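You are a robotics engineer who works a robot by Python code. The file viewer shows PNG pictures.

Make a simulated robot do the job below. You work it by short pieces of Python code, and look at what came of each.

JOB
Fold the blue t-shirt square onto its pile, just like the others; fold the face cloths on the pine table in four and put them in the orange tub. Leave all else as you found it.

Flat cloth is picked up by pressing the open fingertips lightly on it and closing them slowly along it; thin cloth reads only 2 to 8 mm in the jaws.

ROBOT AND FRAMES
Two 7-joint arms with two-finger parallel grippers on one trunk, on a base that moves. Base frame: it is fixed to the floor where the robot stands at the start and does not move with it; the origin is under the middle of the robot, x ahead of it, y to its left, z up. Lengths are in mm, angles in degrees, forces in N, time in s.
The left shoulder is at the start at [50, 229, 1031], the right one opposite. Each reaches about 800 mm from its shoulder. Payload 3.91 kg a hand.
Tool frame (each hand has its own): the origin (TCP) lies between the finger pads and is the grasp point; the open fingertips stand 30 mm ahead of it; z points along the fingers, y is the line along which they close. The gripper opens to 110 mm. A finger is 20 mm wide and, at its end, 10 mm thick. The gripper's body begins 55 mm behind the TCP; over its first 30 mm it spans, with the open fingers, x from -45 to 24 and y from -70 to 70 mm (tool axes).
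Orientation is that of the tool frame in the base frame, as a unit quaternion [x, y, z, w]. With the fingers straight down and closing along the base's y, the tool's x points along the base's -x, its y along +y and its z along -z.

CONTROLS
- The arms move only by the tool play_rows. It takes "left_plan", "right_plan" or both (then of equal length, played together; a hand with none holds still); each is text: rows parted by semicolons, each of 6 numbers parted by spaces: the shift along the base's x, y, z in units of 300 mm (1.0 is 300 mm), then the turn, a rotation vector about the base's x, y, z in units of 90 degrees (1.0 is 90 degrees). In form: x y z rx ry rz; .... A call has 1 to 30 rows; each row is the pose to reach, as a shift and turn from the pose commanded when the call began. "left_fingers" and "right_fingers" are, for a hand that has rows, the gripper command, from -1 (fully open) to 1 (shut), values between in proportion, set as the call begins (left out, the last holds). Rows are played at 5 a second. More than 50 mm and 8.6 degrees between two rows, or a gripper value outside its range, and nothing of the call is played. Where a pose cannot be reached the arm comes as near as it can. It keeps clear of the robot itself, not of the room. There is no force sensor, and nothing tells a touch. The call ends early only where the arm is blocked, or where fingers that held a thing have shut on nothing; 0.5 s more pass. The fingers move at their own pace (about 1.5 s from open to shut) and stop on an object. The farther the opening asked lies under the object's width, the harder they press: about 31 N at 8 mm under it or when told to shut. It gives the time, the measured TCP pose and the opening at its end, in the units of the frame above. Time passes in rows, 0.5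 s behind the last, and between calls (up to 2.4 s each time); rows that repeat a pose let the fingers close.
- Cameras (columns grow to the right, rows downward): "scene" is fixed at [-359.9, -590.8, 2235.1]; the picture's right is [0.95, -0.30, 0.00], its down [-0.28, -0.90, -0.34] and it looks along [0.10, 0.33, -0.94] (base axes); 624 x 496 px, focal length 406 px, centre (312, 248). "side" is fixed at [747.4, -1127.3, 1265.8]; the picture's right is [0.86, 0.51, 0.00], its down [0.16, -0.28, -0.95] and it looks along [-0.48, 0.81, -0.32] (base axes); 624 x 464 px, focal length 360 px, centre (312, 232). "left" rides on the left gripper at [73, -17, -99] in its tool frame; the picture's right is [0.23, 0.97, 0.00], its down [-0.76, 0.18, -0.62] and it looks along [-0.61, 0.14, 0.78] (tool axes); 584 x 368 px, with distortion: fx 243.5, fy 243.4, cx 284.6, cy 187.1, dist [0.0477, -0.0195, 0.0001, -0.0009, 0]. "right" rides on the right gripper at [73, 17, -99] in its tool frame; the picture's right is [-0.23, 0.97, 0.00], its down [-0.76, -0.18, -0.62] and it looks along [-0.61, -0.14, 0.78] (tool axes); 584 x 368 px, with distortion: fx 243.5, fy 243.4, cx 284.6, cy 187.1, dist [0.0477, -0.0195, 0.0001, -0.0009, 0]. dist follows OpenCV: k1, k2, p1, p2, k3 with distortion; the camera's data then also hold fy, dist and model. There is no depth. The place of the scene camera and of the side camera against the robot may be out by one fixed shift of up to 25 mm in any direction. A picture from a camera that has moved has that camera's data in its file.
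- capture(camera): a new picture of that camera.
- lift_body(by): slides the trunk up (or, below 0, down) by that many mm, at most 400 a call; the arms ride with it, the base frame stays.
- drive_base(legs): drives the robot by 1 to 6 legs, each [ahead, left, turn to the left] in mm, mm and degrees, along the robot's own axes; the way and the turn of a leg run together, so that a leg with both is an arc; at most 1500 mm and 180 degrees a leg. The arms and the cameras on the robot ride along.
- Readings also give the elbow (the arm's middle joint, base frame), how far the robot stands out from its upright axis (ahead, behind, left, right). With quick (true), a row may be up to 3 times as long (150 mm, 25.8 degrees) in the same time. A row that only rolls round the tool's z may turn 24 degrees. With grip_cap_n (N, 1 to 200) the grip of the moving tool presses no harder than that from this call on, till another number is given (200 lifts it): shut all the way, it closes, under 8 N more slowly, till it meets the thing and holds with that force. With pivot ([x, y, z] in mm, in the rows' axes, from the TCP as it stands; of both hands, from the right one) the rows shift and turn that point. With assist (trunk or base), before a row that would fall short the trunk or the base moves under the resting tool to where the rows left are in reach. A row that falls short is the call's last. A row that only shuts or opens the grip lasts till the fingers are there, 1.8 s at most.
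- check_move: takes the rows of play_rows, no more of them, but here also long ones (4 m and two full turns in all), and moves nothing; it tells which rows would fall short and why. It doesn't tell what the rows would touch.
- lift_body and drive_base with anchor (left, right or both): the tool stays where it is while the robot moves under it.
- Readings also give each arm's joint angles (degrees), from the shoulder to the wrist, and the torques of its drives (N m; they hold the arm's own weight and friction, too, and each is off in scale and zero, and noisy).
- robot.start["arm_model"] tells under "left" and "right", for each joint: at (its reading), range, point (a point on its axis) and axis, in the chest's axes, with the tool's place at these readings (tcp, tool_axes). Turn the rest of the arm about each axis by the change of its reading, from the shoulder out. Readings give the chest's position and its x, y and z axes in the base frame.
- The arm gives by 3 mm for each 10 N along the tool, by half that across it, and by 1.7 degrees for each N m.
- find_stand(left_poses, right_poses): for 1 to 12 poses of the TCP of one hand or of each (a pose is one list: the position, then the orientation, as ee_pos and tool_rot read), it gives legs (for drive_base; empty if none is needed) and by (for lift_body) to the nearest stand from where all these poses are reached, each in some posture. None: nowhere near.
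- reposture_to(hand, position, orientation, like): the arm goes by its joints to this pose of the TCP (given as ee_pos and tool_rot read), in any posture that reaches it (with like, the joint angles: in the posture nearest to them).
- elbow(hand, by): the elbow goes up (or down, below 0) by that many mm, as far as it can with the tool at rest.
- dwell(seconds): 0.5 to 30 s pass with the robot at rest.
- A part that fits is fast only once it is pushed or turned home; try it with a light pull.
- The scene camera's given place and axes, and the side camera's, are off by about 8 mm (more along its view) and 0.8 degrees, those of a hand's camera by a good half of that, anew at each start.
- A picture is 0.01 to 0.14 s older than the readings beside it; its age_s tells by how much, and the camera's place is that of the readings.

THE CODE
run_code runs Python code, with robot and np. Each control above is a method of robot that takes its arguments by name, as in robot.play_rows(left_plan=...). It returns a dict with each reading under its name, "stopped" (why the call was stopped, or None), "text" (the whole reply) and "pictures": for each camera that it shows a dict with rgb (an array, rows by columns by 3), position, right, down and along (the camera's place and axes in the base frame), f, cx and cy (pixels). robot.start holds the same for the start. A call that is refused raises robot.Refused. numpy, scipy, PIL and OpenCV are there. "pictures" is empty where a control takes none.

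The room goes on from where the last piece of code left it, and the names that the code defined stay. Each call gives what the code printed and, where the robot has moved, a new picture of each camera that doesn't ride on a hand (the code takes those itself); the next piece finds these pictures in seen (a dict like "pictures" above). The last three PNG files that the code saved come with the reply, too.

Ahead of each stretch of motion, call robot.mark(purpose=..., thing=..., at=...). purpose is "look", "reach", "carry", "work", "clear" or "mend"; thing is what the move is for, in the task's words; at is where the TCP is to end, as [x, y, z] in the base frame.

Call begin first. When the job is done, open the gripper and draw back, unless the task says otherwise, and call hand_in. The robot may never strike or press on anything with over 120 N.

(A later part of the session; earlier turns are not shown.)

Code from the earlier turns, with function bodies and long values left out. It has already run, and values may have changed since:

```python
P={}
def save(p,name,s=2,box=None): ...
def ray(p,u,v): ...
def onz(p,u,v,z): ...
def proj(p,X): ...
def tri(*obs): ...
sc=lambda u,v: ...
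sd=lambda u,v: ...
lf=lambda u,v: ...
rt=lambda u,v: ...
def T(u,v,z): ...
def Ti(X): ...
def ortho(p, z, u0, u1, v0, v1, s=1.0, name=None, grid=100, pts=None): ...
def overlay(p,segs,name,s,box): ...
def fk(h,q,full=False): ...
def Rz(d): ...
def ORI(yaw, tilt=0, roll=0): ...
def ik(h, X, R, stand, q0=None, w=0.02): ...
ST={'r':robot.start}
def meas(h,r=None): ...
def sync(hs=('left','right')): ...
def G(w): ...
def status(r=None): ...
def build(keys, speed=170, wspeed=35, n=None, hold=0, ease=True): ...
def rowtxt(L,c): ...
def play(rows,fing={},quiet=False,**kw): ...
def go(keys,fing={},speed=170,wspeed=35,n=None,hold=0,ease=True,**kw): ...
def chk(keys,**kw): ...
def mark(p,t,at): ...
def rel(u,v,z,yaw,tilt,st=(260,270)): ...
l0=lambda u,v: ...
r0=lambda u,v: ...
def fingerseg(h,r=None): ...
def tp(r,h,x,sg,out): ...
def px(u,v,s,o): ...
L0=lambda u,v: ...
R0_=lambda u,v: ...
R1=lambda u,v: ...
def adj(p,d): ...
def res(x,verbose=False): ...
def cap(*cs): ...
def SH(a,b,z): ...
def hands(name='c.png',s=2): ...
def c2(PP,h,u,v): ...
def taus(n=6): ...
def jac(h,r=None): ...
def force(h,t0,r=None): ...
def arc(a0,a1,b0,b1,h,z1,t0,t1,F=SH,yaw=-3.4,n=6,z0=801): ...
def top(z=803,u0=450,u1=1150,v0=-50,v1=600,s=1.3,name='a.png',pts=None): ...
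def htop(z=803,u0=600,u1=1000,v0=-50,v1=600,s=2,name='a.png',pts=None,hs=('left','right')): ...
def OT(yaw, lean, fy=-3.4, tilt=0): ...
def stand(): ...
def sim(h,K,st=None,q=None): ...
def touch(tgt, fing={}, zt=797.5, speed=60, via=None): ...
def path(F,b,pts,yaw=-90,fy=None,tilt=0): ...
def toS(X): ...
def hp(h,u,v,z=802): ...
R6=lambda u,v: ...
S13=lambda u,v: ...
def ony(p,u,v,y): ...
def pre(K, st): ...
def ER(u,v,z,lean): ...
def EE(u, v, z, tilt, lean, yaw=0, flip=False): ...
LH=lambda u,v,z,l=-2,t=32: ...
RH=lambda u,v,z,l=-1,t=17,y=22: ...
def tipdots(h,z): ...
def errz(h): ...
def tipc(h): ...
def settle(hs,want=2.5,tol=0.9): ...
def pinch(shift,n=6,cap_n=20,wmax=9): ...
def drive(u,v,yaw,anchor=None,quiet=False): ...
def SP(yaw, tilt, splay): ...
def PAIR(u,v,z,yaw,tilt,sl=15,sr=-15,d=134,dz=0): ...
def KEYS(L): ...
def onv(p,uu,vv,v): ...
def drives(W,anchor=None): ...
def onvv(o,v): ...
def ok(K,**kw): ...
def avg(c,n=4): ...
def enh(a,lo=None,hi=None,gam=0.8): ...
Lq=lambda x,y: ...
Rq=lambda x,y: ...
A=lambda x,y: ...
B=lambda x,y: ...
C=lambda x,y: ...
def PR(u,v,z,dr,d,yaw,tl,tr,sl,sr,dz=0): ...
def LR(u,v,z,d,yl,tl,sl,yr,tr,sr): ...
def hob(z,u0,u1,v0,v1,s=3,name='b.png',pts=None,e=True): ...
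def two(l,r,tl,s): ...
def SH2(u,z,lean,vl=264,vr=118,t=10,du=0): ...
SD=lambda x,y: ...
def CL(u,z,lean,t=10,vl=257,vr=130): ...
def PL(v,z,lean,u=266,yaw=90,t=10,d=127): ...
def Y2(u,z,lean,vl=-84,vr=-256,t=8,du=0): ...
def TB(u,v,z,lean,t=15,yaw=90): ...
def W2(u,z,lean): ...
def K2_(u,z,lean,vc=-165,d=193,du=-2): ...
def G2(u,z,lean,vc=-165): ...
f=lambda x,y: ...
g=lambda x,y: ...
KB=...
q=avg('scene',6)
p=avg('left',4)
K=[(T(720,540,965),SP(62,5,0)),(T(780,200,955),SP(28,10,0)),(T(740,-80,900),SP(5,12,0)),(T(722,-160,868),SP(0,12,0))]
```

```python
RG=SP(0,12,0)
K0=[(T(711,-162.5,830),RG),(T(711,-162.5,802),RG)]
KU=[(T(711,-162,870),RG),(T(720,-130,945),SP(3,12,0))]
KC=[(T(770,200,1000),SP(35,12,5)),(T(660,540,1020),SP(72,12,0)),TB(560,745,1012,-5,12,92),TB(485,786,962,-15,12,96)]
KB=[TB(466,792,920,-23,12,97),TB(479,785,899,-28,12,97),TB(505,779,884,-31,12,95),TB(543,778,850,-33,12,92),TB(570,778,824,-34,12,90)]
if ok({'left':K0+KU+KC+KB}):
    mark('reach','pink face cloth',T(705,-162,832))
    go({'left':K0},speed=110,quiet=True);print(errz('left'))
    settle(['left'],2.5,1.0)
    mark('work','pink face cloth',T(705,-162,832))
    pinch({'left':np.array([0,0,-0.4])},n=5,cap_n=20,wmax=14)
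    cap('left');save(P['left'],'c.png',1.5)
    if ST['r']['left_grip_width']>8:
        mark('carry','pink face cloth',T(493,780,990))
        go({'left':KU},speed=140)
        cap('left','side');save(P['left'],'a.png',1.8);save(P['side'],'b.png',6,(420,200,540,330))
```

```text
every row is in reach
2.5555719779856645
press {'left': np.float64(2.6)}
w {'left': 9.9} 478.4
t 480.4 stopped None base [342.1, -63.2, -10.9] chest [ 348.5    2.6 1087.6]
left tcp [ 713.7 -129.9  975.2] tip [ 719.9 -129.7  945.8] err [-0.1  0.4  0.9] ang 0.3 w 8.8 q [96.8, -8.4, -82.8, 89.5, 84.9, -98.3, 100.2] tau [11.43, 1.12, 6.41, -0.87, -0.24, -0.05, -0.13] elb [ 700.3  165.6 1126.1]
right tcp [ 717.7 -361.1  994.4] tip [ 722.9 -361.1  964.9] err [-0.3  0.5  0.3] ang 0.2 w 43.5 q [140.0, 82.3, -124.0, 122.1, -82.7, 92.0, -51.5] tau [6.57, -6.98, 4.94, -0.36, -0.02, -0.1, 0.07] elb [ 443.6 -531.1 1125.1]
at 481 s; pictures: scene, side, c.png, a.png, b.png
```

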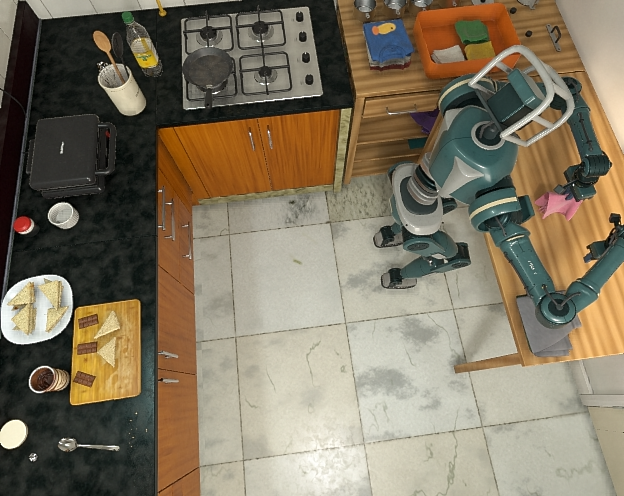

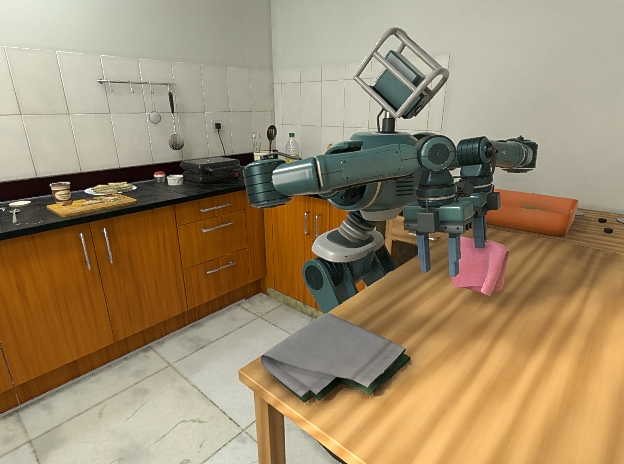

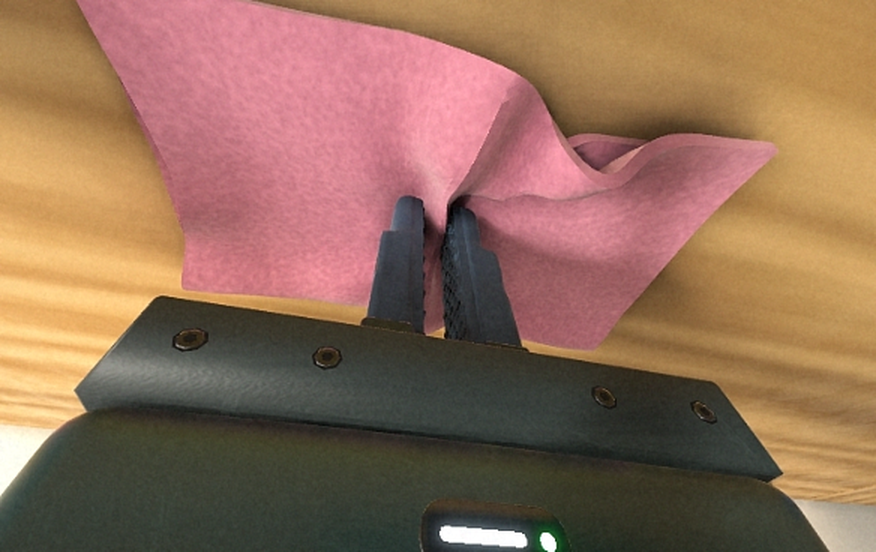

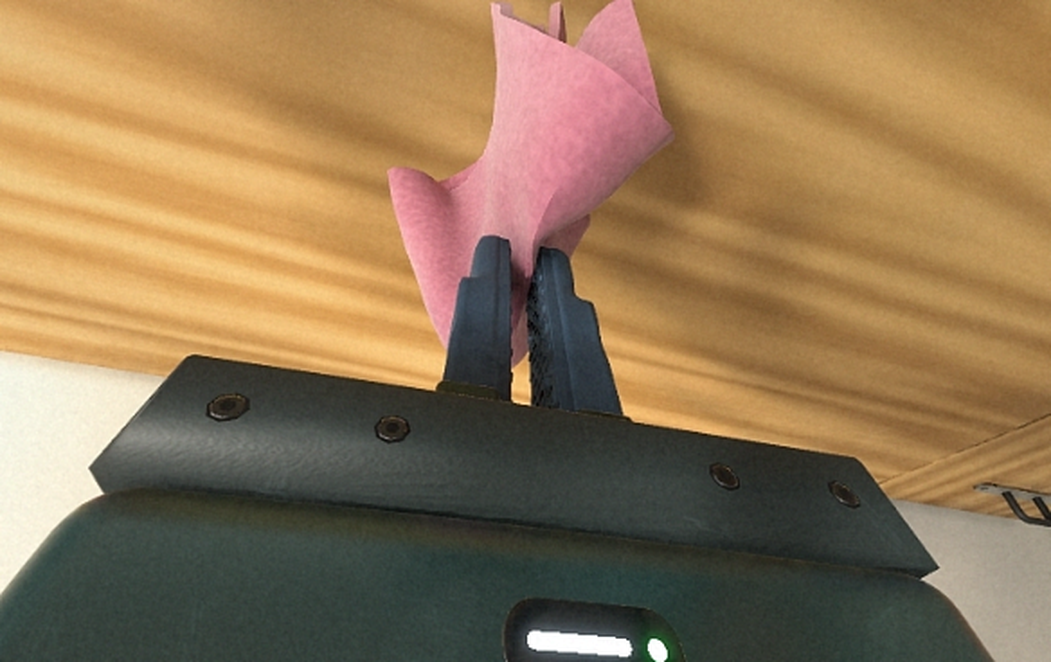

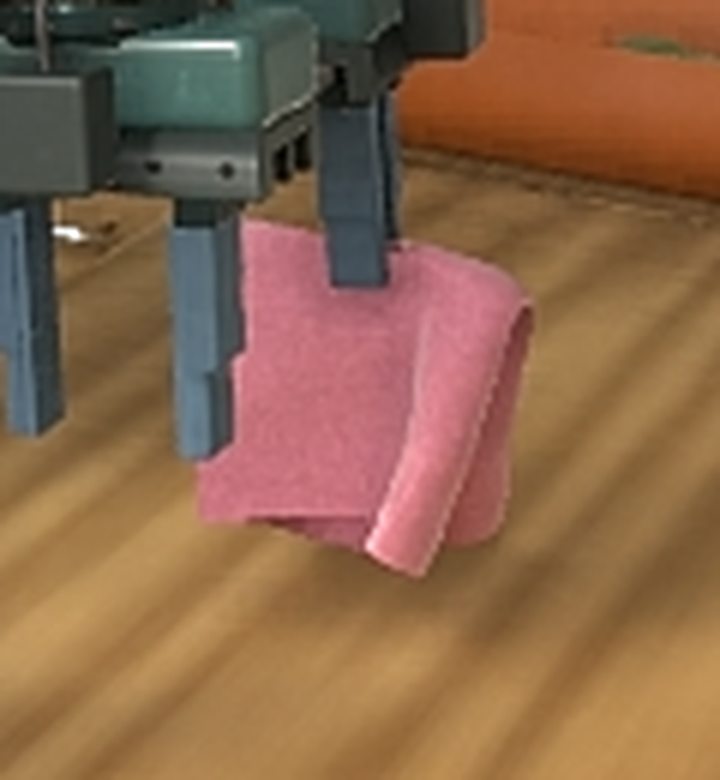

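```python
KC=[(T(775,200,1002),SP(35,22,5)),(T(665,540,1028),SP(72,28,0)),TB(565,745,1020,-5,30,92),TB(492,782,965,-15,30,96)]
KB=[TB(470,803,922,-23,26,99),TB(483,790,899,-28,20,98),TB(507,779,884,-31,14,95),TB(545,777,850,-33,12,92),TB(572,777,824,-34,12,90)]
if ok({'left':KC+KB}):
    mark('carry','pink face cloth',T(500,768,990))
    go({'left':KC},speed=260,wspeed=45)
q=avg('scene',6);save(np.clip((q['rgb']/255)**0.7*1.3,0,1)*255,'b.png',10,(410,0,510,70))
p=avg('left',3);save(np.clip((p['rgb']/255)**0.8*1.15,0,1)*255,'a.png',2)
s=avg('side',6);save(np.clip((s['rgb']/255)**0.7*1.3,0,1)*255,'c.png',10,(455,140,545,225))
```

```text
left hand would fall short: row 16, 17, 18, 19, 20, 21, 22, 23, 24, 25, 26, 27, 28, 29, 30 (row 16: joint 6 at its end (1 is at the shoulder); short by 29.0 mm and 3.0 degrees; another posture of the arm reaches the last pose; with assist the robot looks for a place from which the rows are in reach)
at 483 s; pictures: scene, side, b.png, a.png, c.png
```

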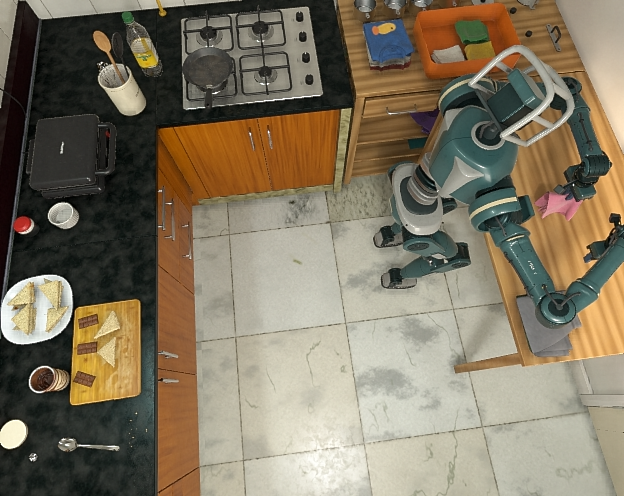

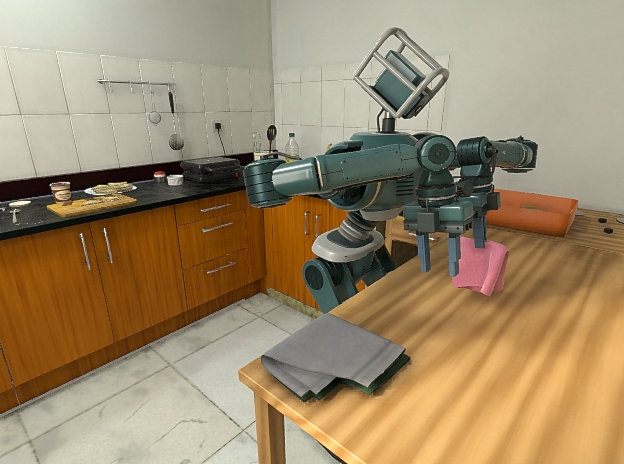

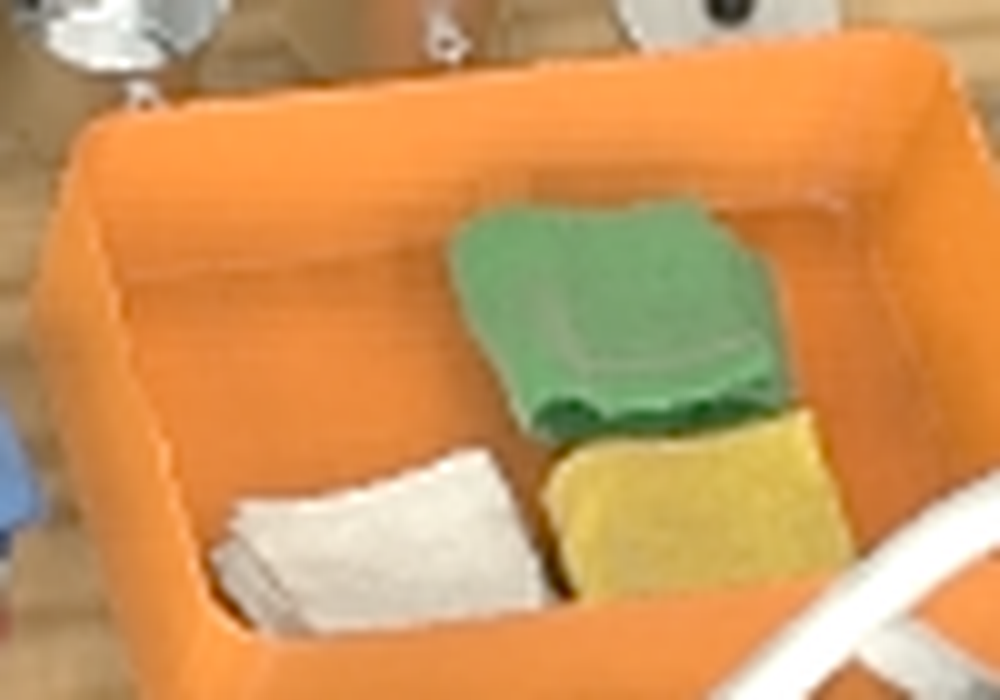

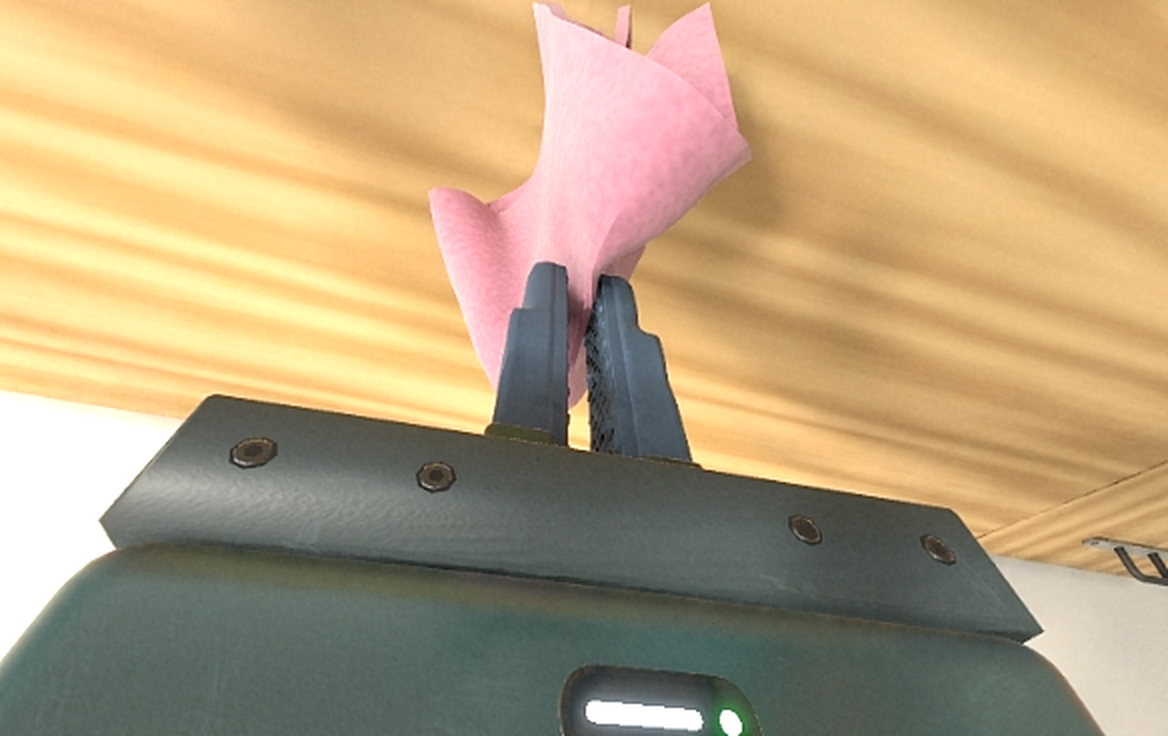

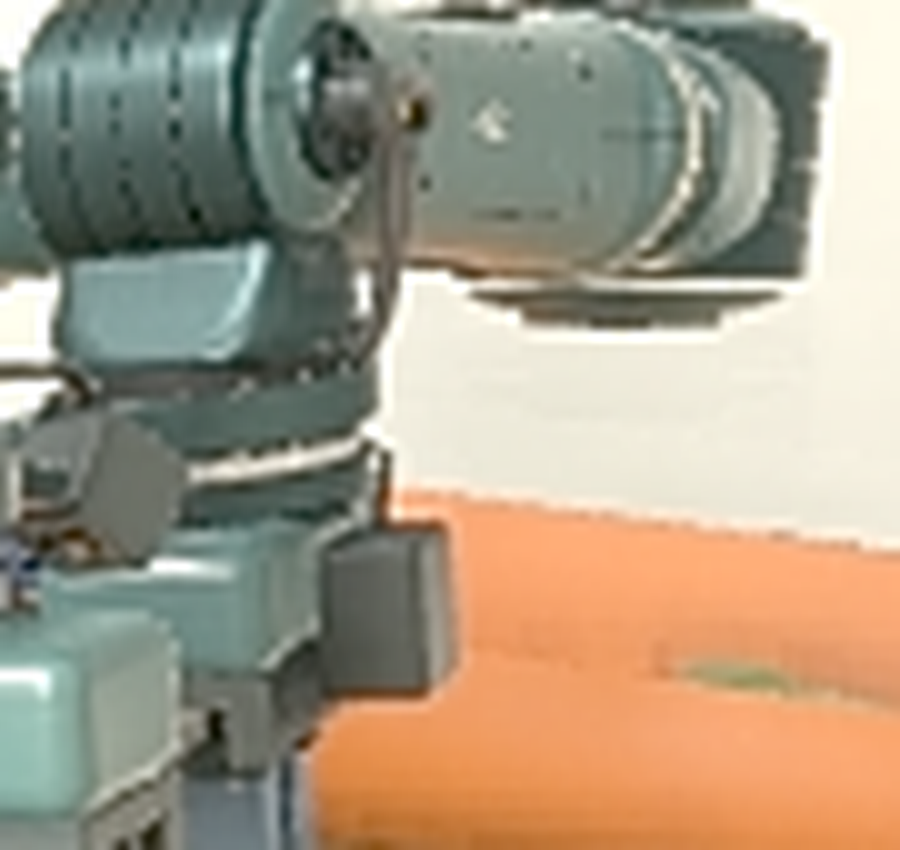

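```python
cands=[
[(T(790,200,1002),SP(35,18,5)),(T(720,540,1025),SP(72,24,10)),TB(620,750,1012,5,28,92),TB(495,782,965,-13,30,96)],
[(T(775,200,1002),SP(35,14,5)),(T(660,540,1020),SP(72,16,0)),TB(560,750,1012,-5,22,92),TB(492,782,965,-15,30,96)],
[(T(775,200,1002),SP(35,22,5)),(T(650,540,1022),SP(72,26,12)),TB(540,750,1012,8,28,92),TB(492,782,965,-13,30,96)],
[(T(810,200,1002),SP(35,18,0)),(T(750,540,1025),SP(72,22,0)),TB(640,750,1008,-3,26,92),TB(495,782,965,-15,30,96)]]
good=[c for c in cands if ok({'left':c+KB})];print(len(good))
if good:
    mark('carry','pink face cloth',T(500,768,990))
    go({'left':good[0]},speed=260,wspeed=45)
    q=avg('scene',6);save(np.clip((q['rgb']/255)**0.7*1.3,0,1)*255,'b.png',10,(410,0,510,70))
    p=avg('left',3);save(np.clip((p['rgb']/255)**0.8*1.15,0,1)*255,'a.png',2)
    s=avg('side',6);save(np.clip((s['rgb']/255)**0.7*1.3,0,1)*255,'c.png',10,(455,140,545,225))
```

```text
every row is in reach
every row is in reach
every row is in reach
every row is in reach
4
t 489.5 stopped None base [342.1, -63.3, -10.9] chest [ 348.6    2.7 1087.3]
left tcp [503.3 768.1 991.1] tip [495.1 782.  965.8] err [ 0.  -0.   0.8] ang 0.2 w 7.8 q [96.3, 111.3, -81.5, 84.2, 52.8, -103.3, 63.7] tau [0.39, -0.63, 6.18, 0.38, -0.48, -0.14, -0.17] elb [ 305.9  528.  1080. ]
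right tcp [ 717.7 -361.   994.3] tip [ 722.9 -360.9  964.8] err [-0.3  0.6  0.2] ang 0.0 w 43.5 q [140.0, 82.3, -124.0, 122.1, -82.7, 92.1, -51.5] tau [6.67, -7.79, 5.01, -0.85, 0.05, -0.06, 0.04] elb [ 443.6 -531.1 1125.1]
at 491 s; pictures: scene, side, b.png, a.png, c.png
```

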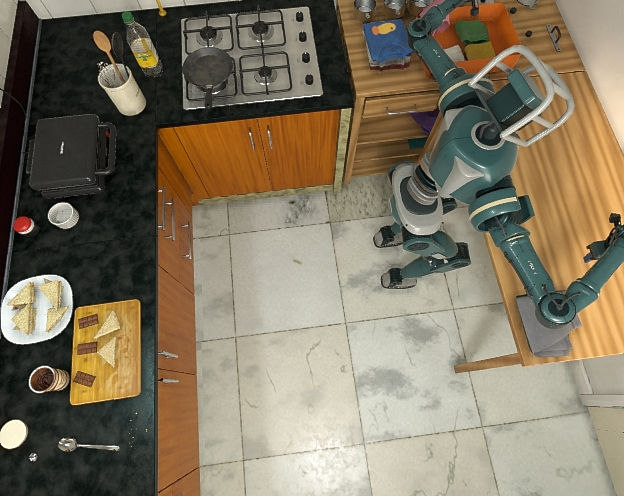

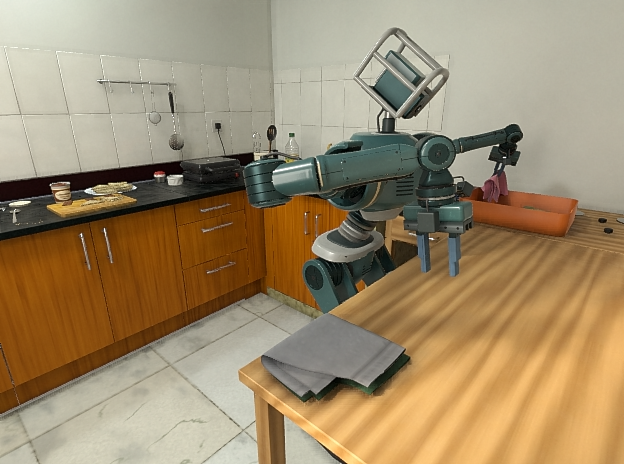

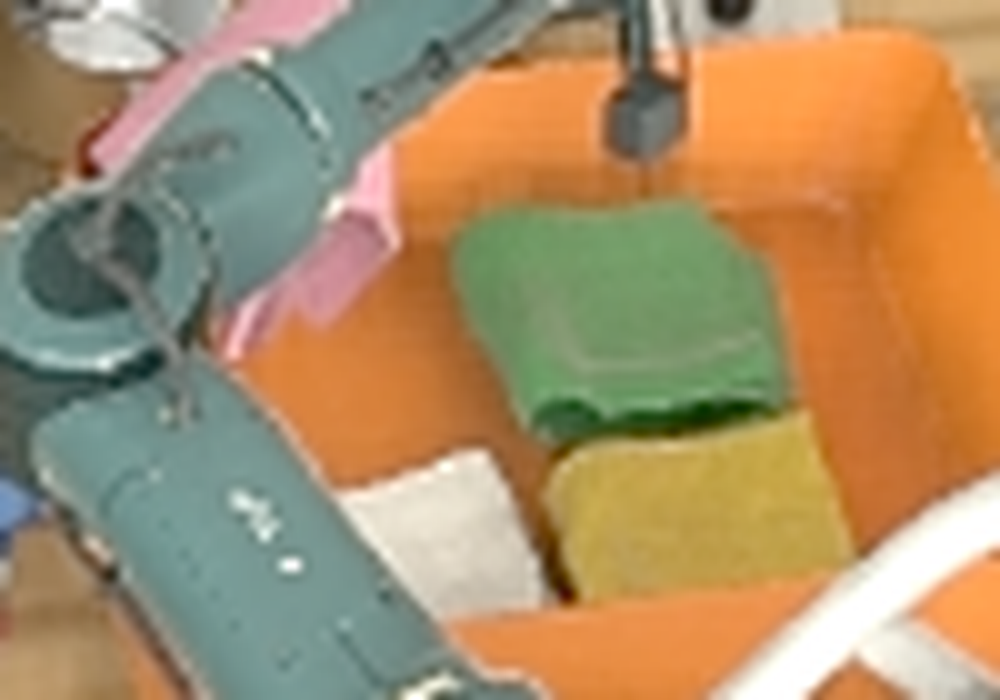

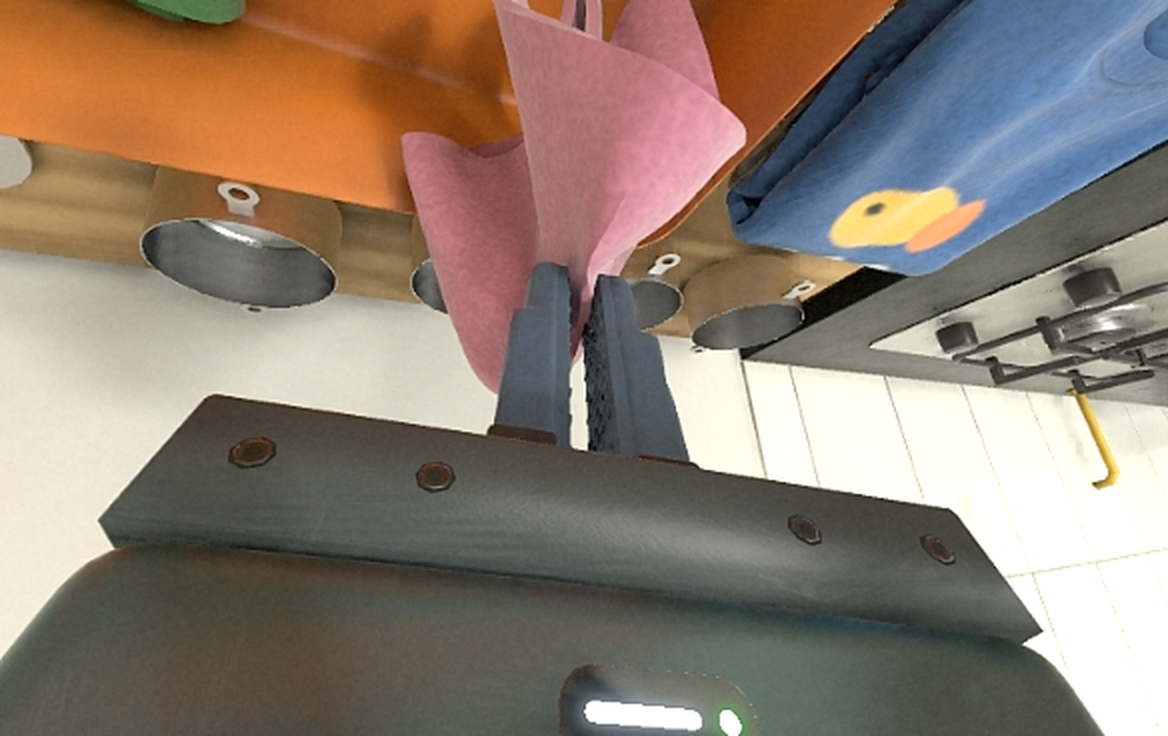

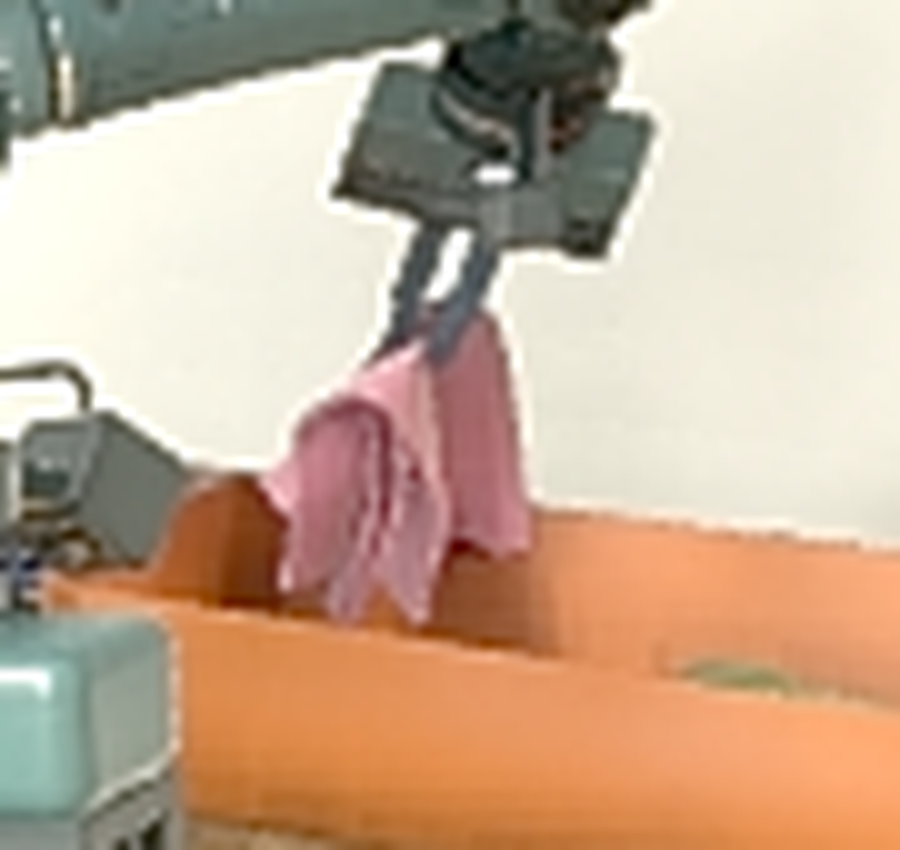

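```python
for n,ob in(('flare tip',[(p,202.5,67),(s,507.2,194.7)]),('flare root',[(p,245,77),(s,501,194)]),('trailing fold end',[(q,418.7,16),(s,481,187.5)]),('lead free corner',[(q,441.5,32),(s,496.5,201.5)]),('trail free corner',[(q,433,35.3),(s,489,201.3)]),('outer ridge end',[(p,372,68),(s,485,181)])):
    X,e=tri(*ob);print(n,Ti(X),e)
```

```text
flare tip [539.6 829.8 869.8] [2.6, 2.6]
flare root [508.  831.7 867.9] [2.1, 2.1]
trailing fold end [417.8 825.8 883.9] [3.4, 3.4]
lead free corner [514.1 760.9 846.1] [0.7, 0.7]
trail free corner [480.4 758.1 839.1] [4.8, 4.8]
outer ridge end [461.2 735.  935.4] [1.8, 1.8]
at 491 s; pictures: none, as the robot has not moved
```

```python
KB=[TB(492,796,940,-16,23,98),TB(479,805,917,-22,16,100),TB(490,791,899,-28,13,99),TB(512,779,885,-31,12,95),TB(548,777,851,-32,12,92),TB(572,777,824,-32,12,90)]
if ok({'left':KB},speed=100):
    mark('carry','pink face cloth',T(588,772,849))
    go({'left':KB},speed=100)
q=avg('scene',6);save(np.clip((q['rgb']/255)**0.7*1.3,0,1)*255,'b.png',10,(410,0,510,70))
p=avg('left',3);save(np.clip((p['rgb']/255)**0.8*1.15,0,1)*255,'a.png',2)
ortho(dict(p,rgb=np.clip((p['rgb']/255)**0.7*1.25,0,1)*255),818,400,680,660,900,2.5,'c.png',50);
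```

```text
every row is in reach
t 493.8 stopped None base [342.1, -63.3, -10.9] chest [ 348.4    2.5 1087.4]
left tcp [587.5 771.4 849.8] tip [571.8 776.7 824.8] err [-0.4 -0.3  0.9] ang 0.4 w 7.5 q [78.5, 78.8, -96.3, 39.3, 73.6, -95.3, 54.9] tau [5.84, 3.11, 3.4, -1.95, -0.2, -0.21, -0.26] elb [ 477.3  531.8 1069. ]
right tcp [ 717.6 -361.1  994.2] tip [ 722.8 -361.   964.7] err [-0.4  0.4  0.1] ang 0.0 w 43.5 q [140.0, 82.3, -124.0, 122.1, -82.7, 92.1, -51.5] tau [6.99, -7.44, 5.2, -0.16, 0.07, -0.03, -0.01] elb [ 443.6 -531.1 1125.1]
at 494 s; pictures: scene, side, b.png, a.png, c.png
```

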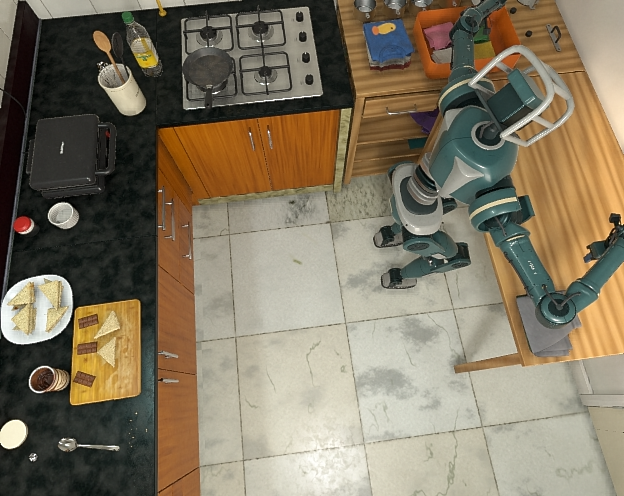

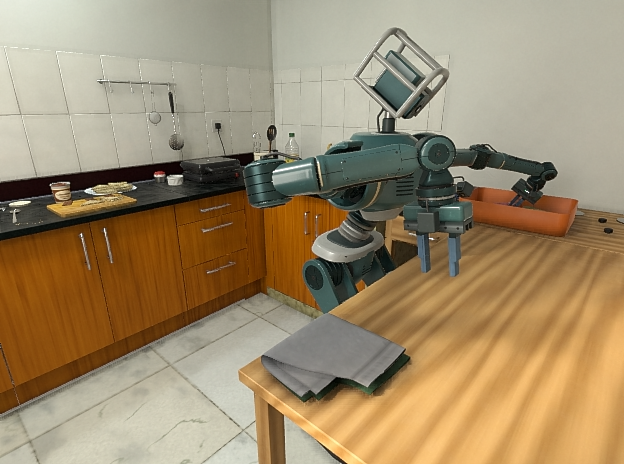

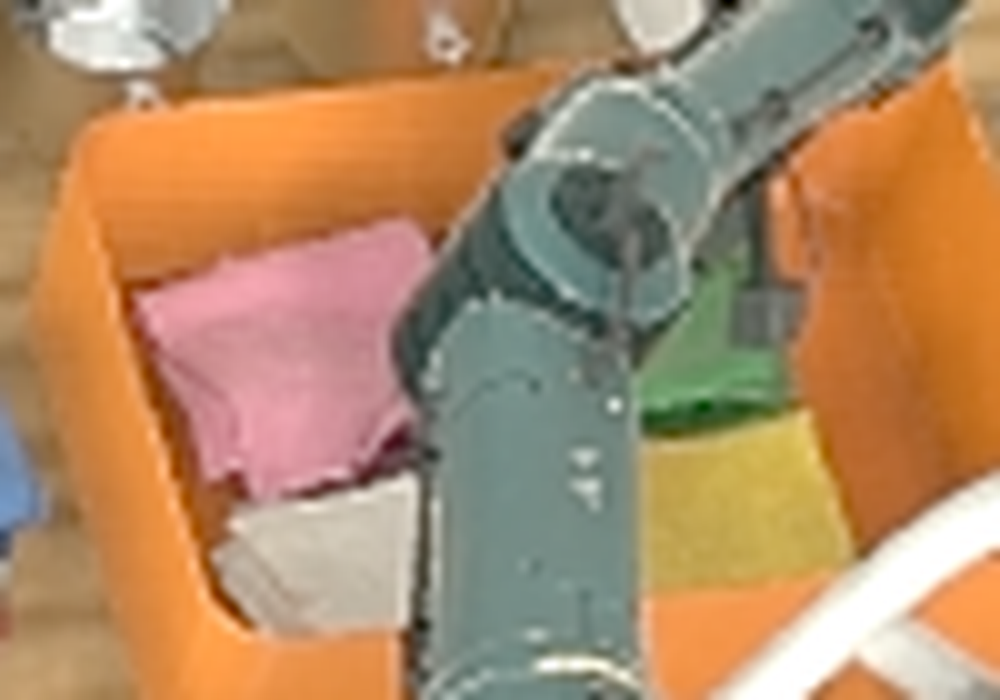

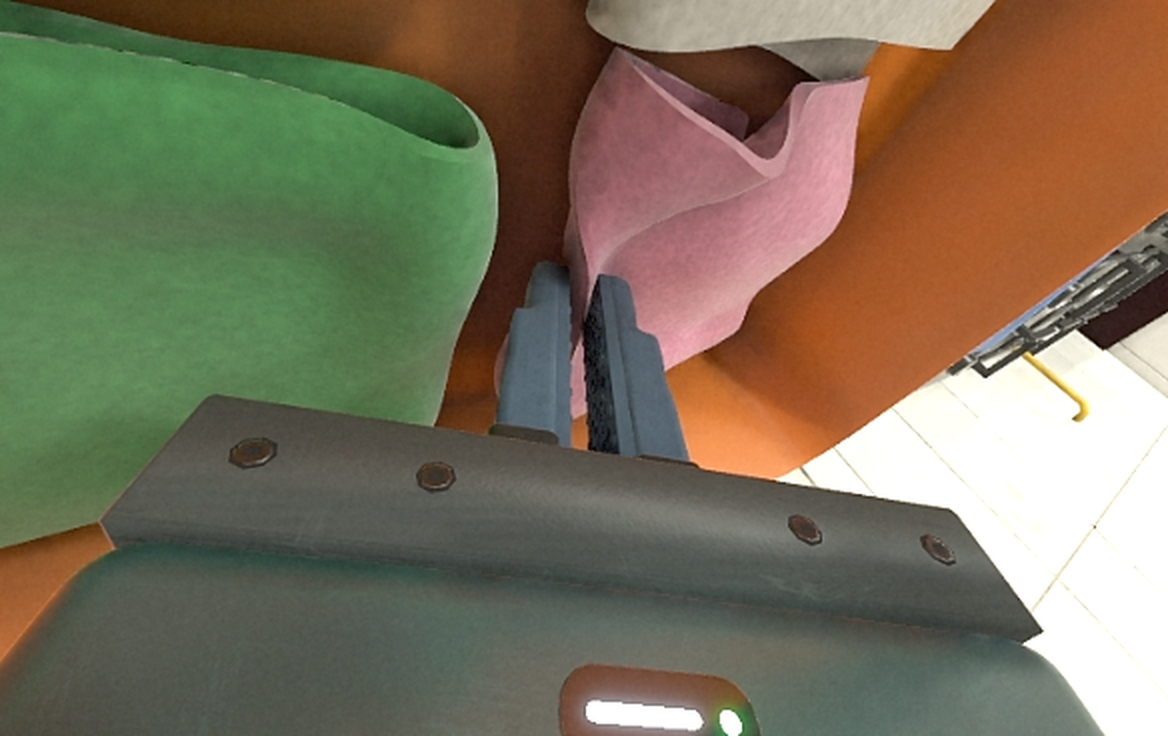

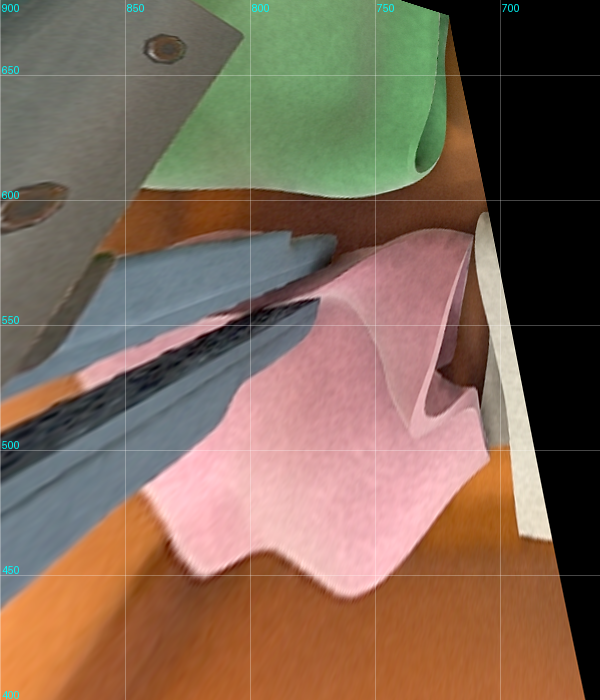

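```python
mark('clear','pink face cloth',T(545,735,975))
go({'left':[TB(573,777,827,-31,12)]},{'left':26},n=2,quiet=True)
K=[TB(585,775,852,-27,11),TB(578,765,897,-16,6),TB(545,735,945,-2,0,88)]
if ok({'left':K}): go({'left':K},speed=170)
q=avg('scene',6);save(np.clip((q['rgb']/255)**0.7*1.3,0,1)*255,'b.png',10,(410,0,510,70))
p=avg('left',4);save(np.clip((p['rgb']/255)**0.8*1.1,0,1)*255,'a.png',2)
ortho(dict(p,rgb=np.clip((p['rgb']/255)**0.8*1.1,0,1)*255),815,400,780,640,900,2.5,'c.png',50);
```

```text
every row is in reach
t 496.1 stopped None base [342.1, -63.2, -10.9] chest [ 348.4    2.6 1088.1]
left tcp [545.3 734.5 975.7] tip [544.3 734.6 945.7] err [-0.8 -0.4  0.7] ang 0.3 w 25.5 q [103.7, 104.4, -82.1, 66.8, 76.8, -109.4, 48.2] tau [1.09, -3.49, 5.43, 0.47, 0.08, -0.24, -0.21] elb [ 343.1  536.2 1077.2]
right tcp [ 717.6 -361.   994.3] tip [ 722.8 -360.9  964.8] err [-0.4  0.5  0.2] ang 0.0 w 43.5 q [138.8, 82.4, -122.9, 122.1, -82.8, 92.1, -51.5] tau [6.94, -7.41, 4.98, -0.47, 0.01, -0.03, 0.1] elb [ 443.7 -532.1 1124. ]
at 496 s; pictures: scene, side, b.png, a.png, c.png
```

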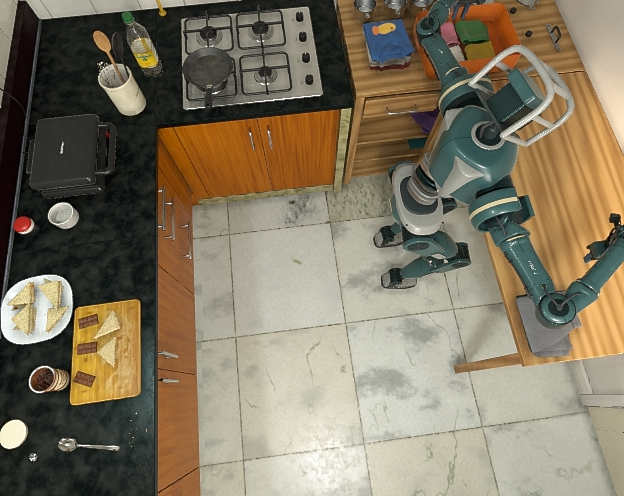

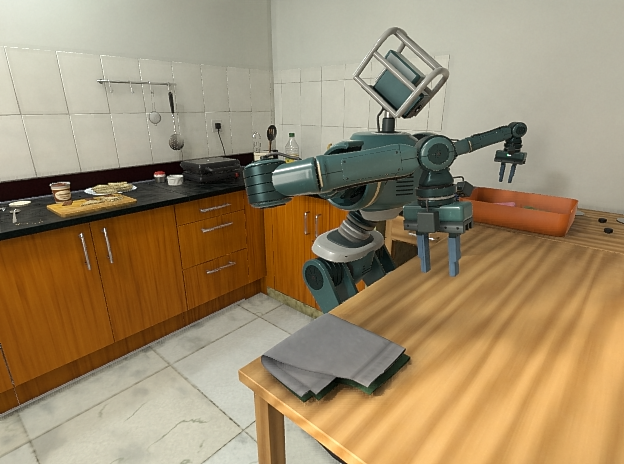

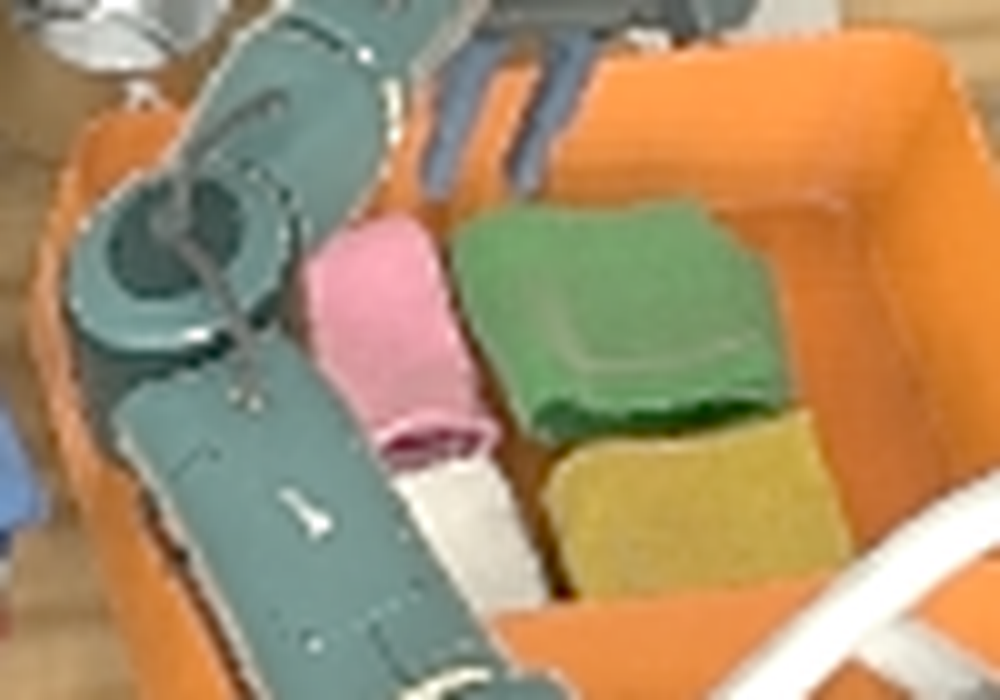

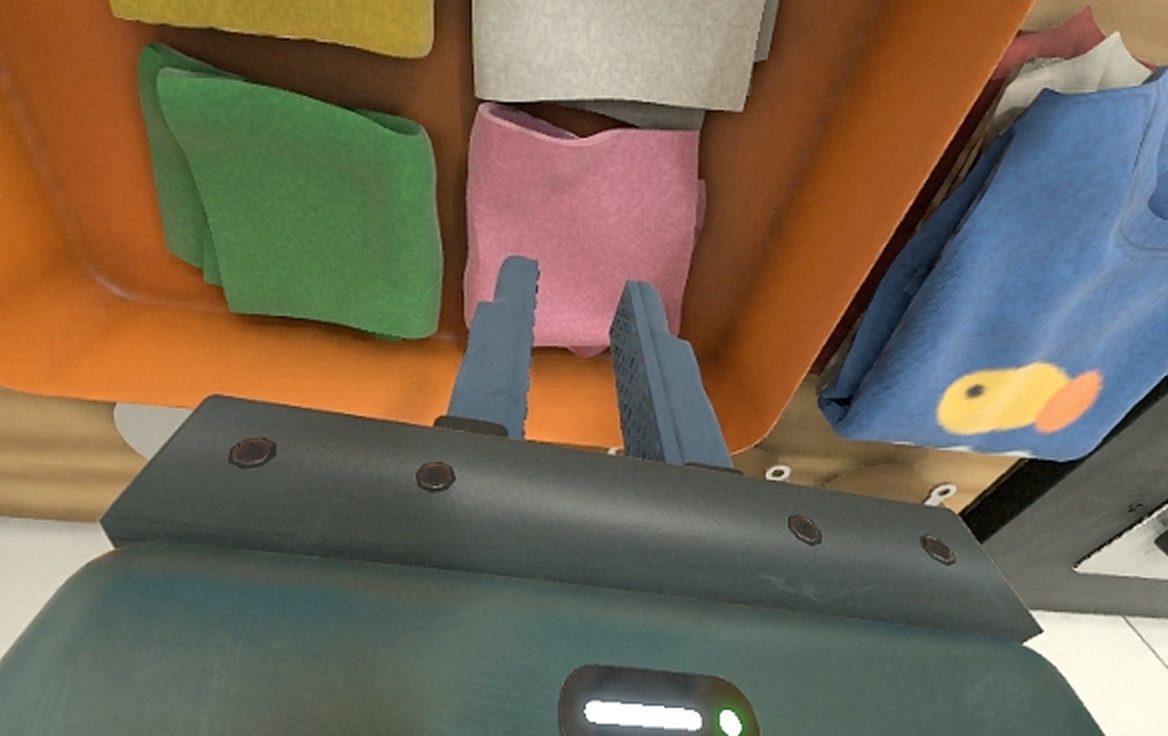

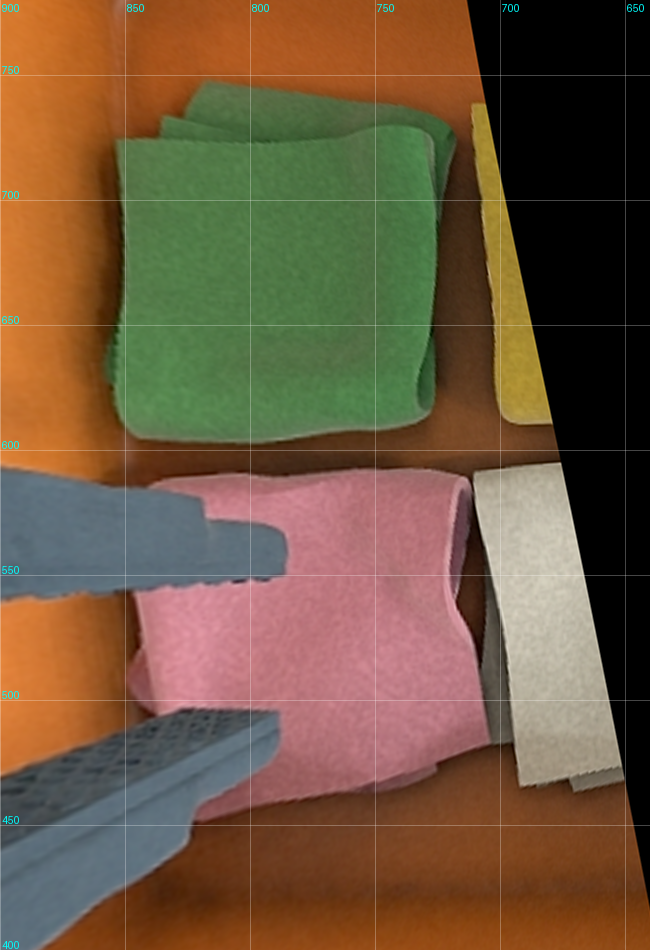

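```python
p=avg('left',10)
save(np.clip((p['rgb']/255)**0.9*1.15,0,1)*255,'a.png',7.5,(220,35,380,190))
q=avg('scene',10);save(np.clip((q['rgb']/255)**0.8*1.2,0,1)*255,'b.png',9,(350,0,530,85))
```

```text
at 496 s; pictures: a.png, b.png
```

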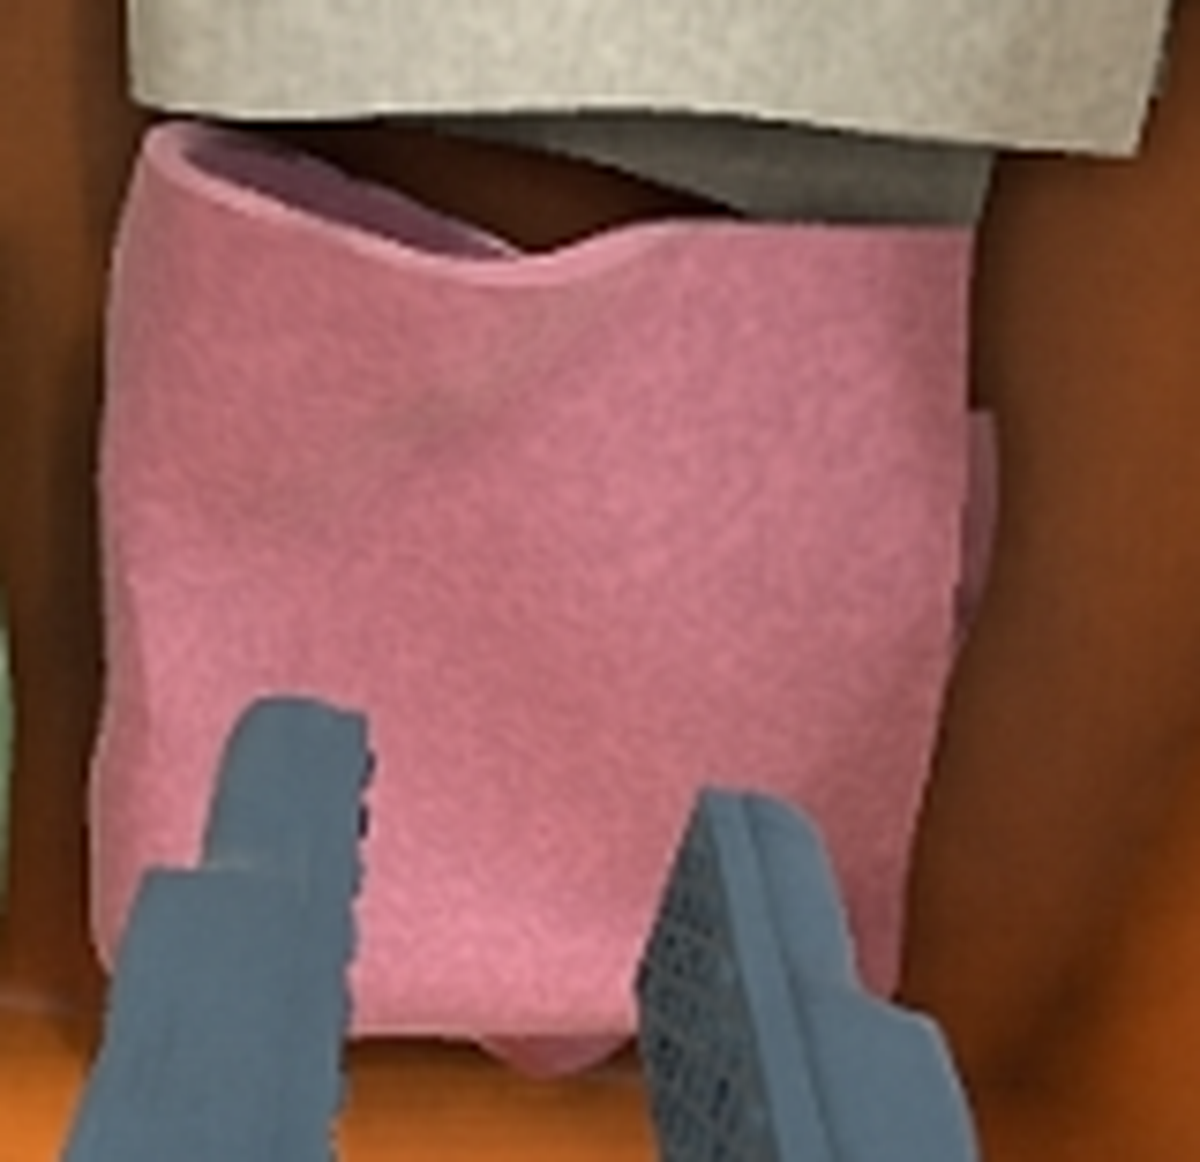

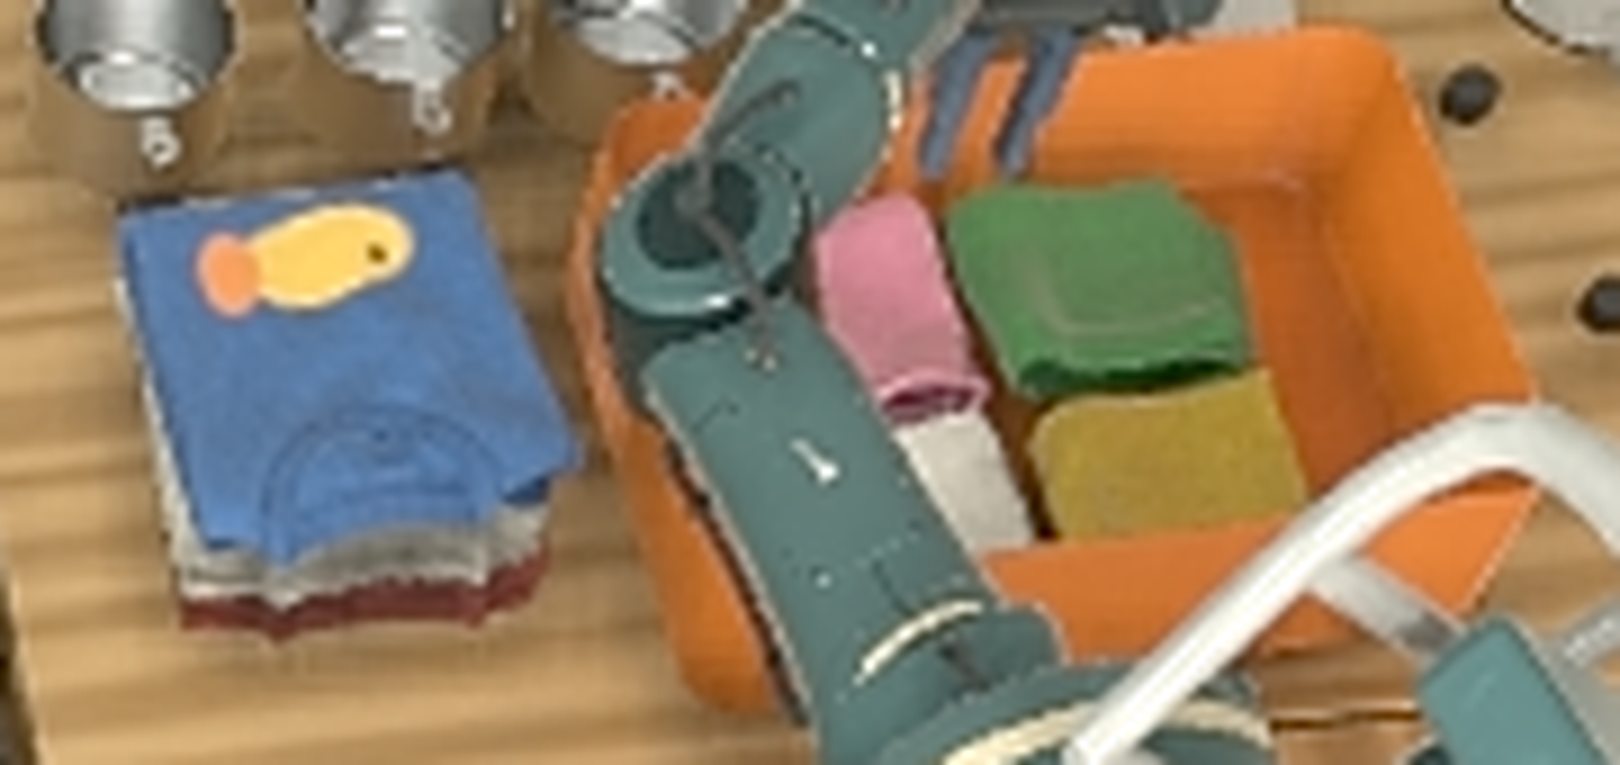

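```python
K=[TB(570,670,990,0,5,89),TB(625,480,1030,3,14,90)]
if ok({'left':K}):
    mark('clear','pink face cloth',T(623,473,1059))
    go({'left':K},{'left':100},speed=220)
q=avg('scene',8);save(np.clip((q['rgb']/255)**0.85*1.15,0,1)*255,'b.png',9,(350,0,530,85))
p=avg('left',8);save(np.clip((p['rgb']/255)**0.85*1.1,0,1)*255,'a.png',3,(60,0,584,260))
ortho(dict(p,rgb=np.clip((p['rgb']/255)**0.85*1.1,0,1)*255),818,400,830,540,900,2.4,'c.png',50);
```

```text
every row is in reach
t 498.4 stopped None base [342.1, -63.2, -10.9] chest [ 348.6    2.7 1088. ]
left tcp [ 623.3  472.7 1060. ] tip [ 624.8  479.9 1030.9] err [-0.2 -0.   0.9] ang 0.2 w 100.0 q [40.9, 116.1, -21.9, 122.4, 104.0, -98.7, 107.8] tau [2.91, 7.75, 5.08, -2.72, -0.06, -0.04, -0.23] elb [ 329.1  513.1 1197.8]
right tcp [ 717.6 -360.9  994.3] tip [ 722.9 -360.9  964.8] err [-0.3  0.6  0.2] ang 0.2 w 43.5 q [138.3, 82.4, -122.4, 122.1, -82.9, 92.2, -51.5] tau [6.81, -7.12, 5.13, -0.78, 0.08, -0.05, 0.04] elb [ 443.7 -532.1 1124. ]
at 498 s; pictures: scene, side, b.png, a.png, c.png
```

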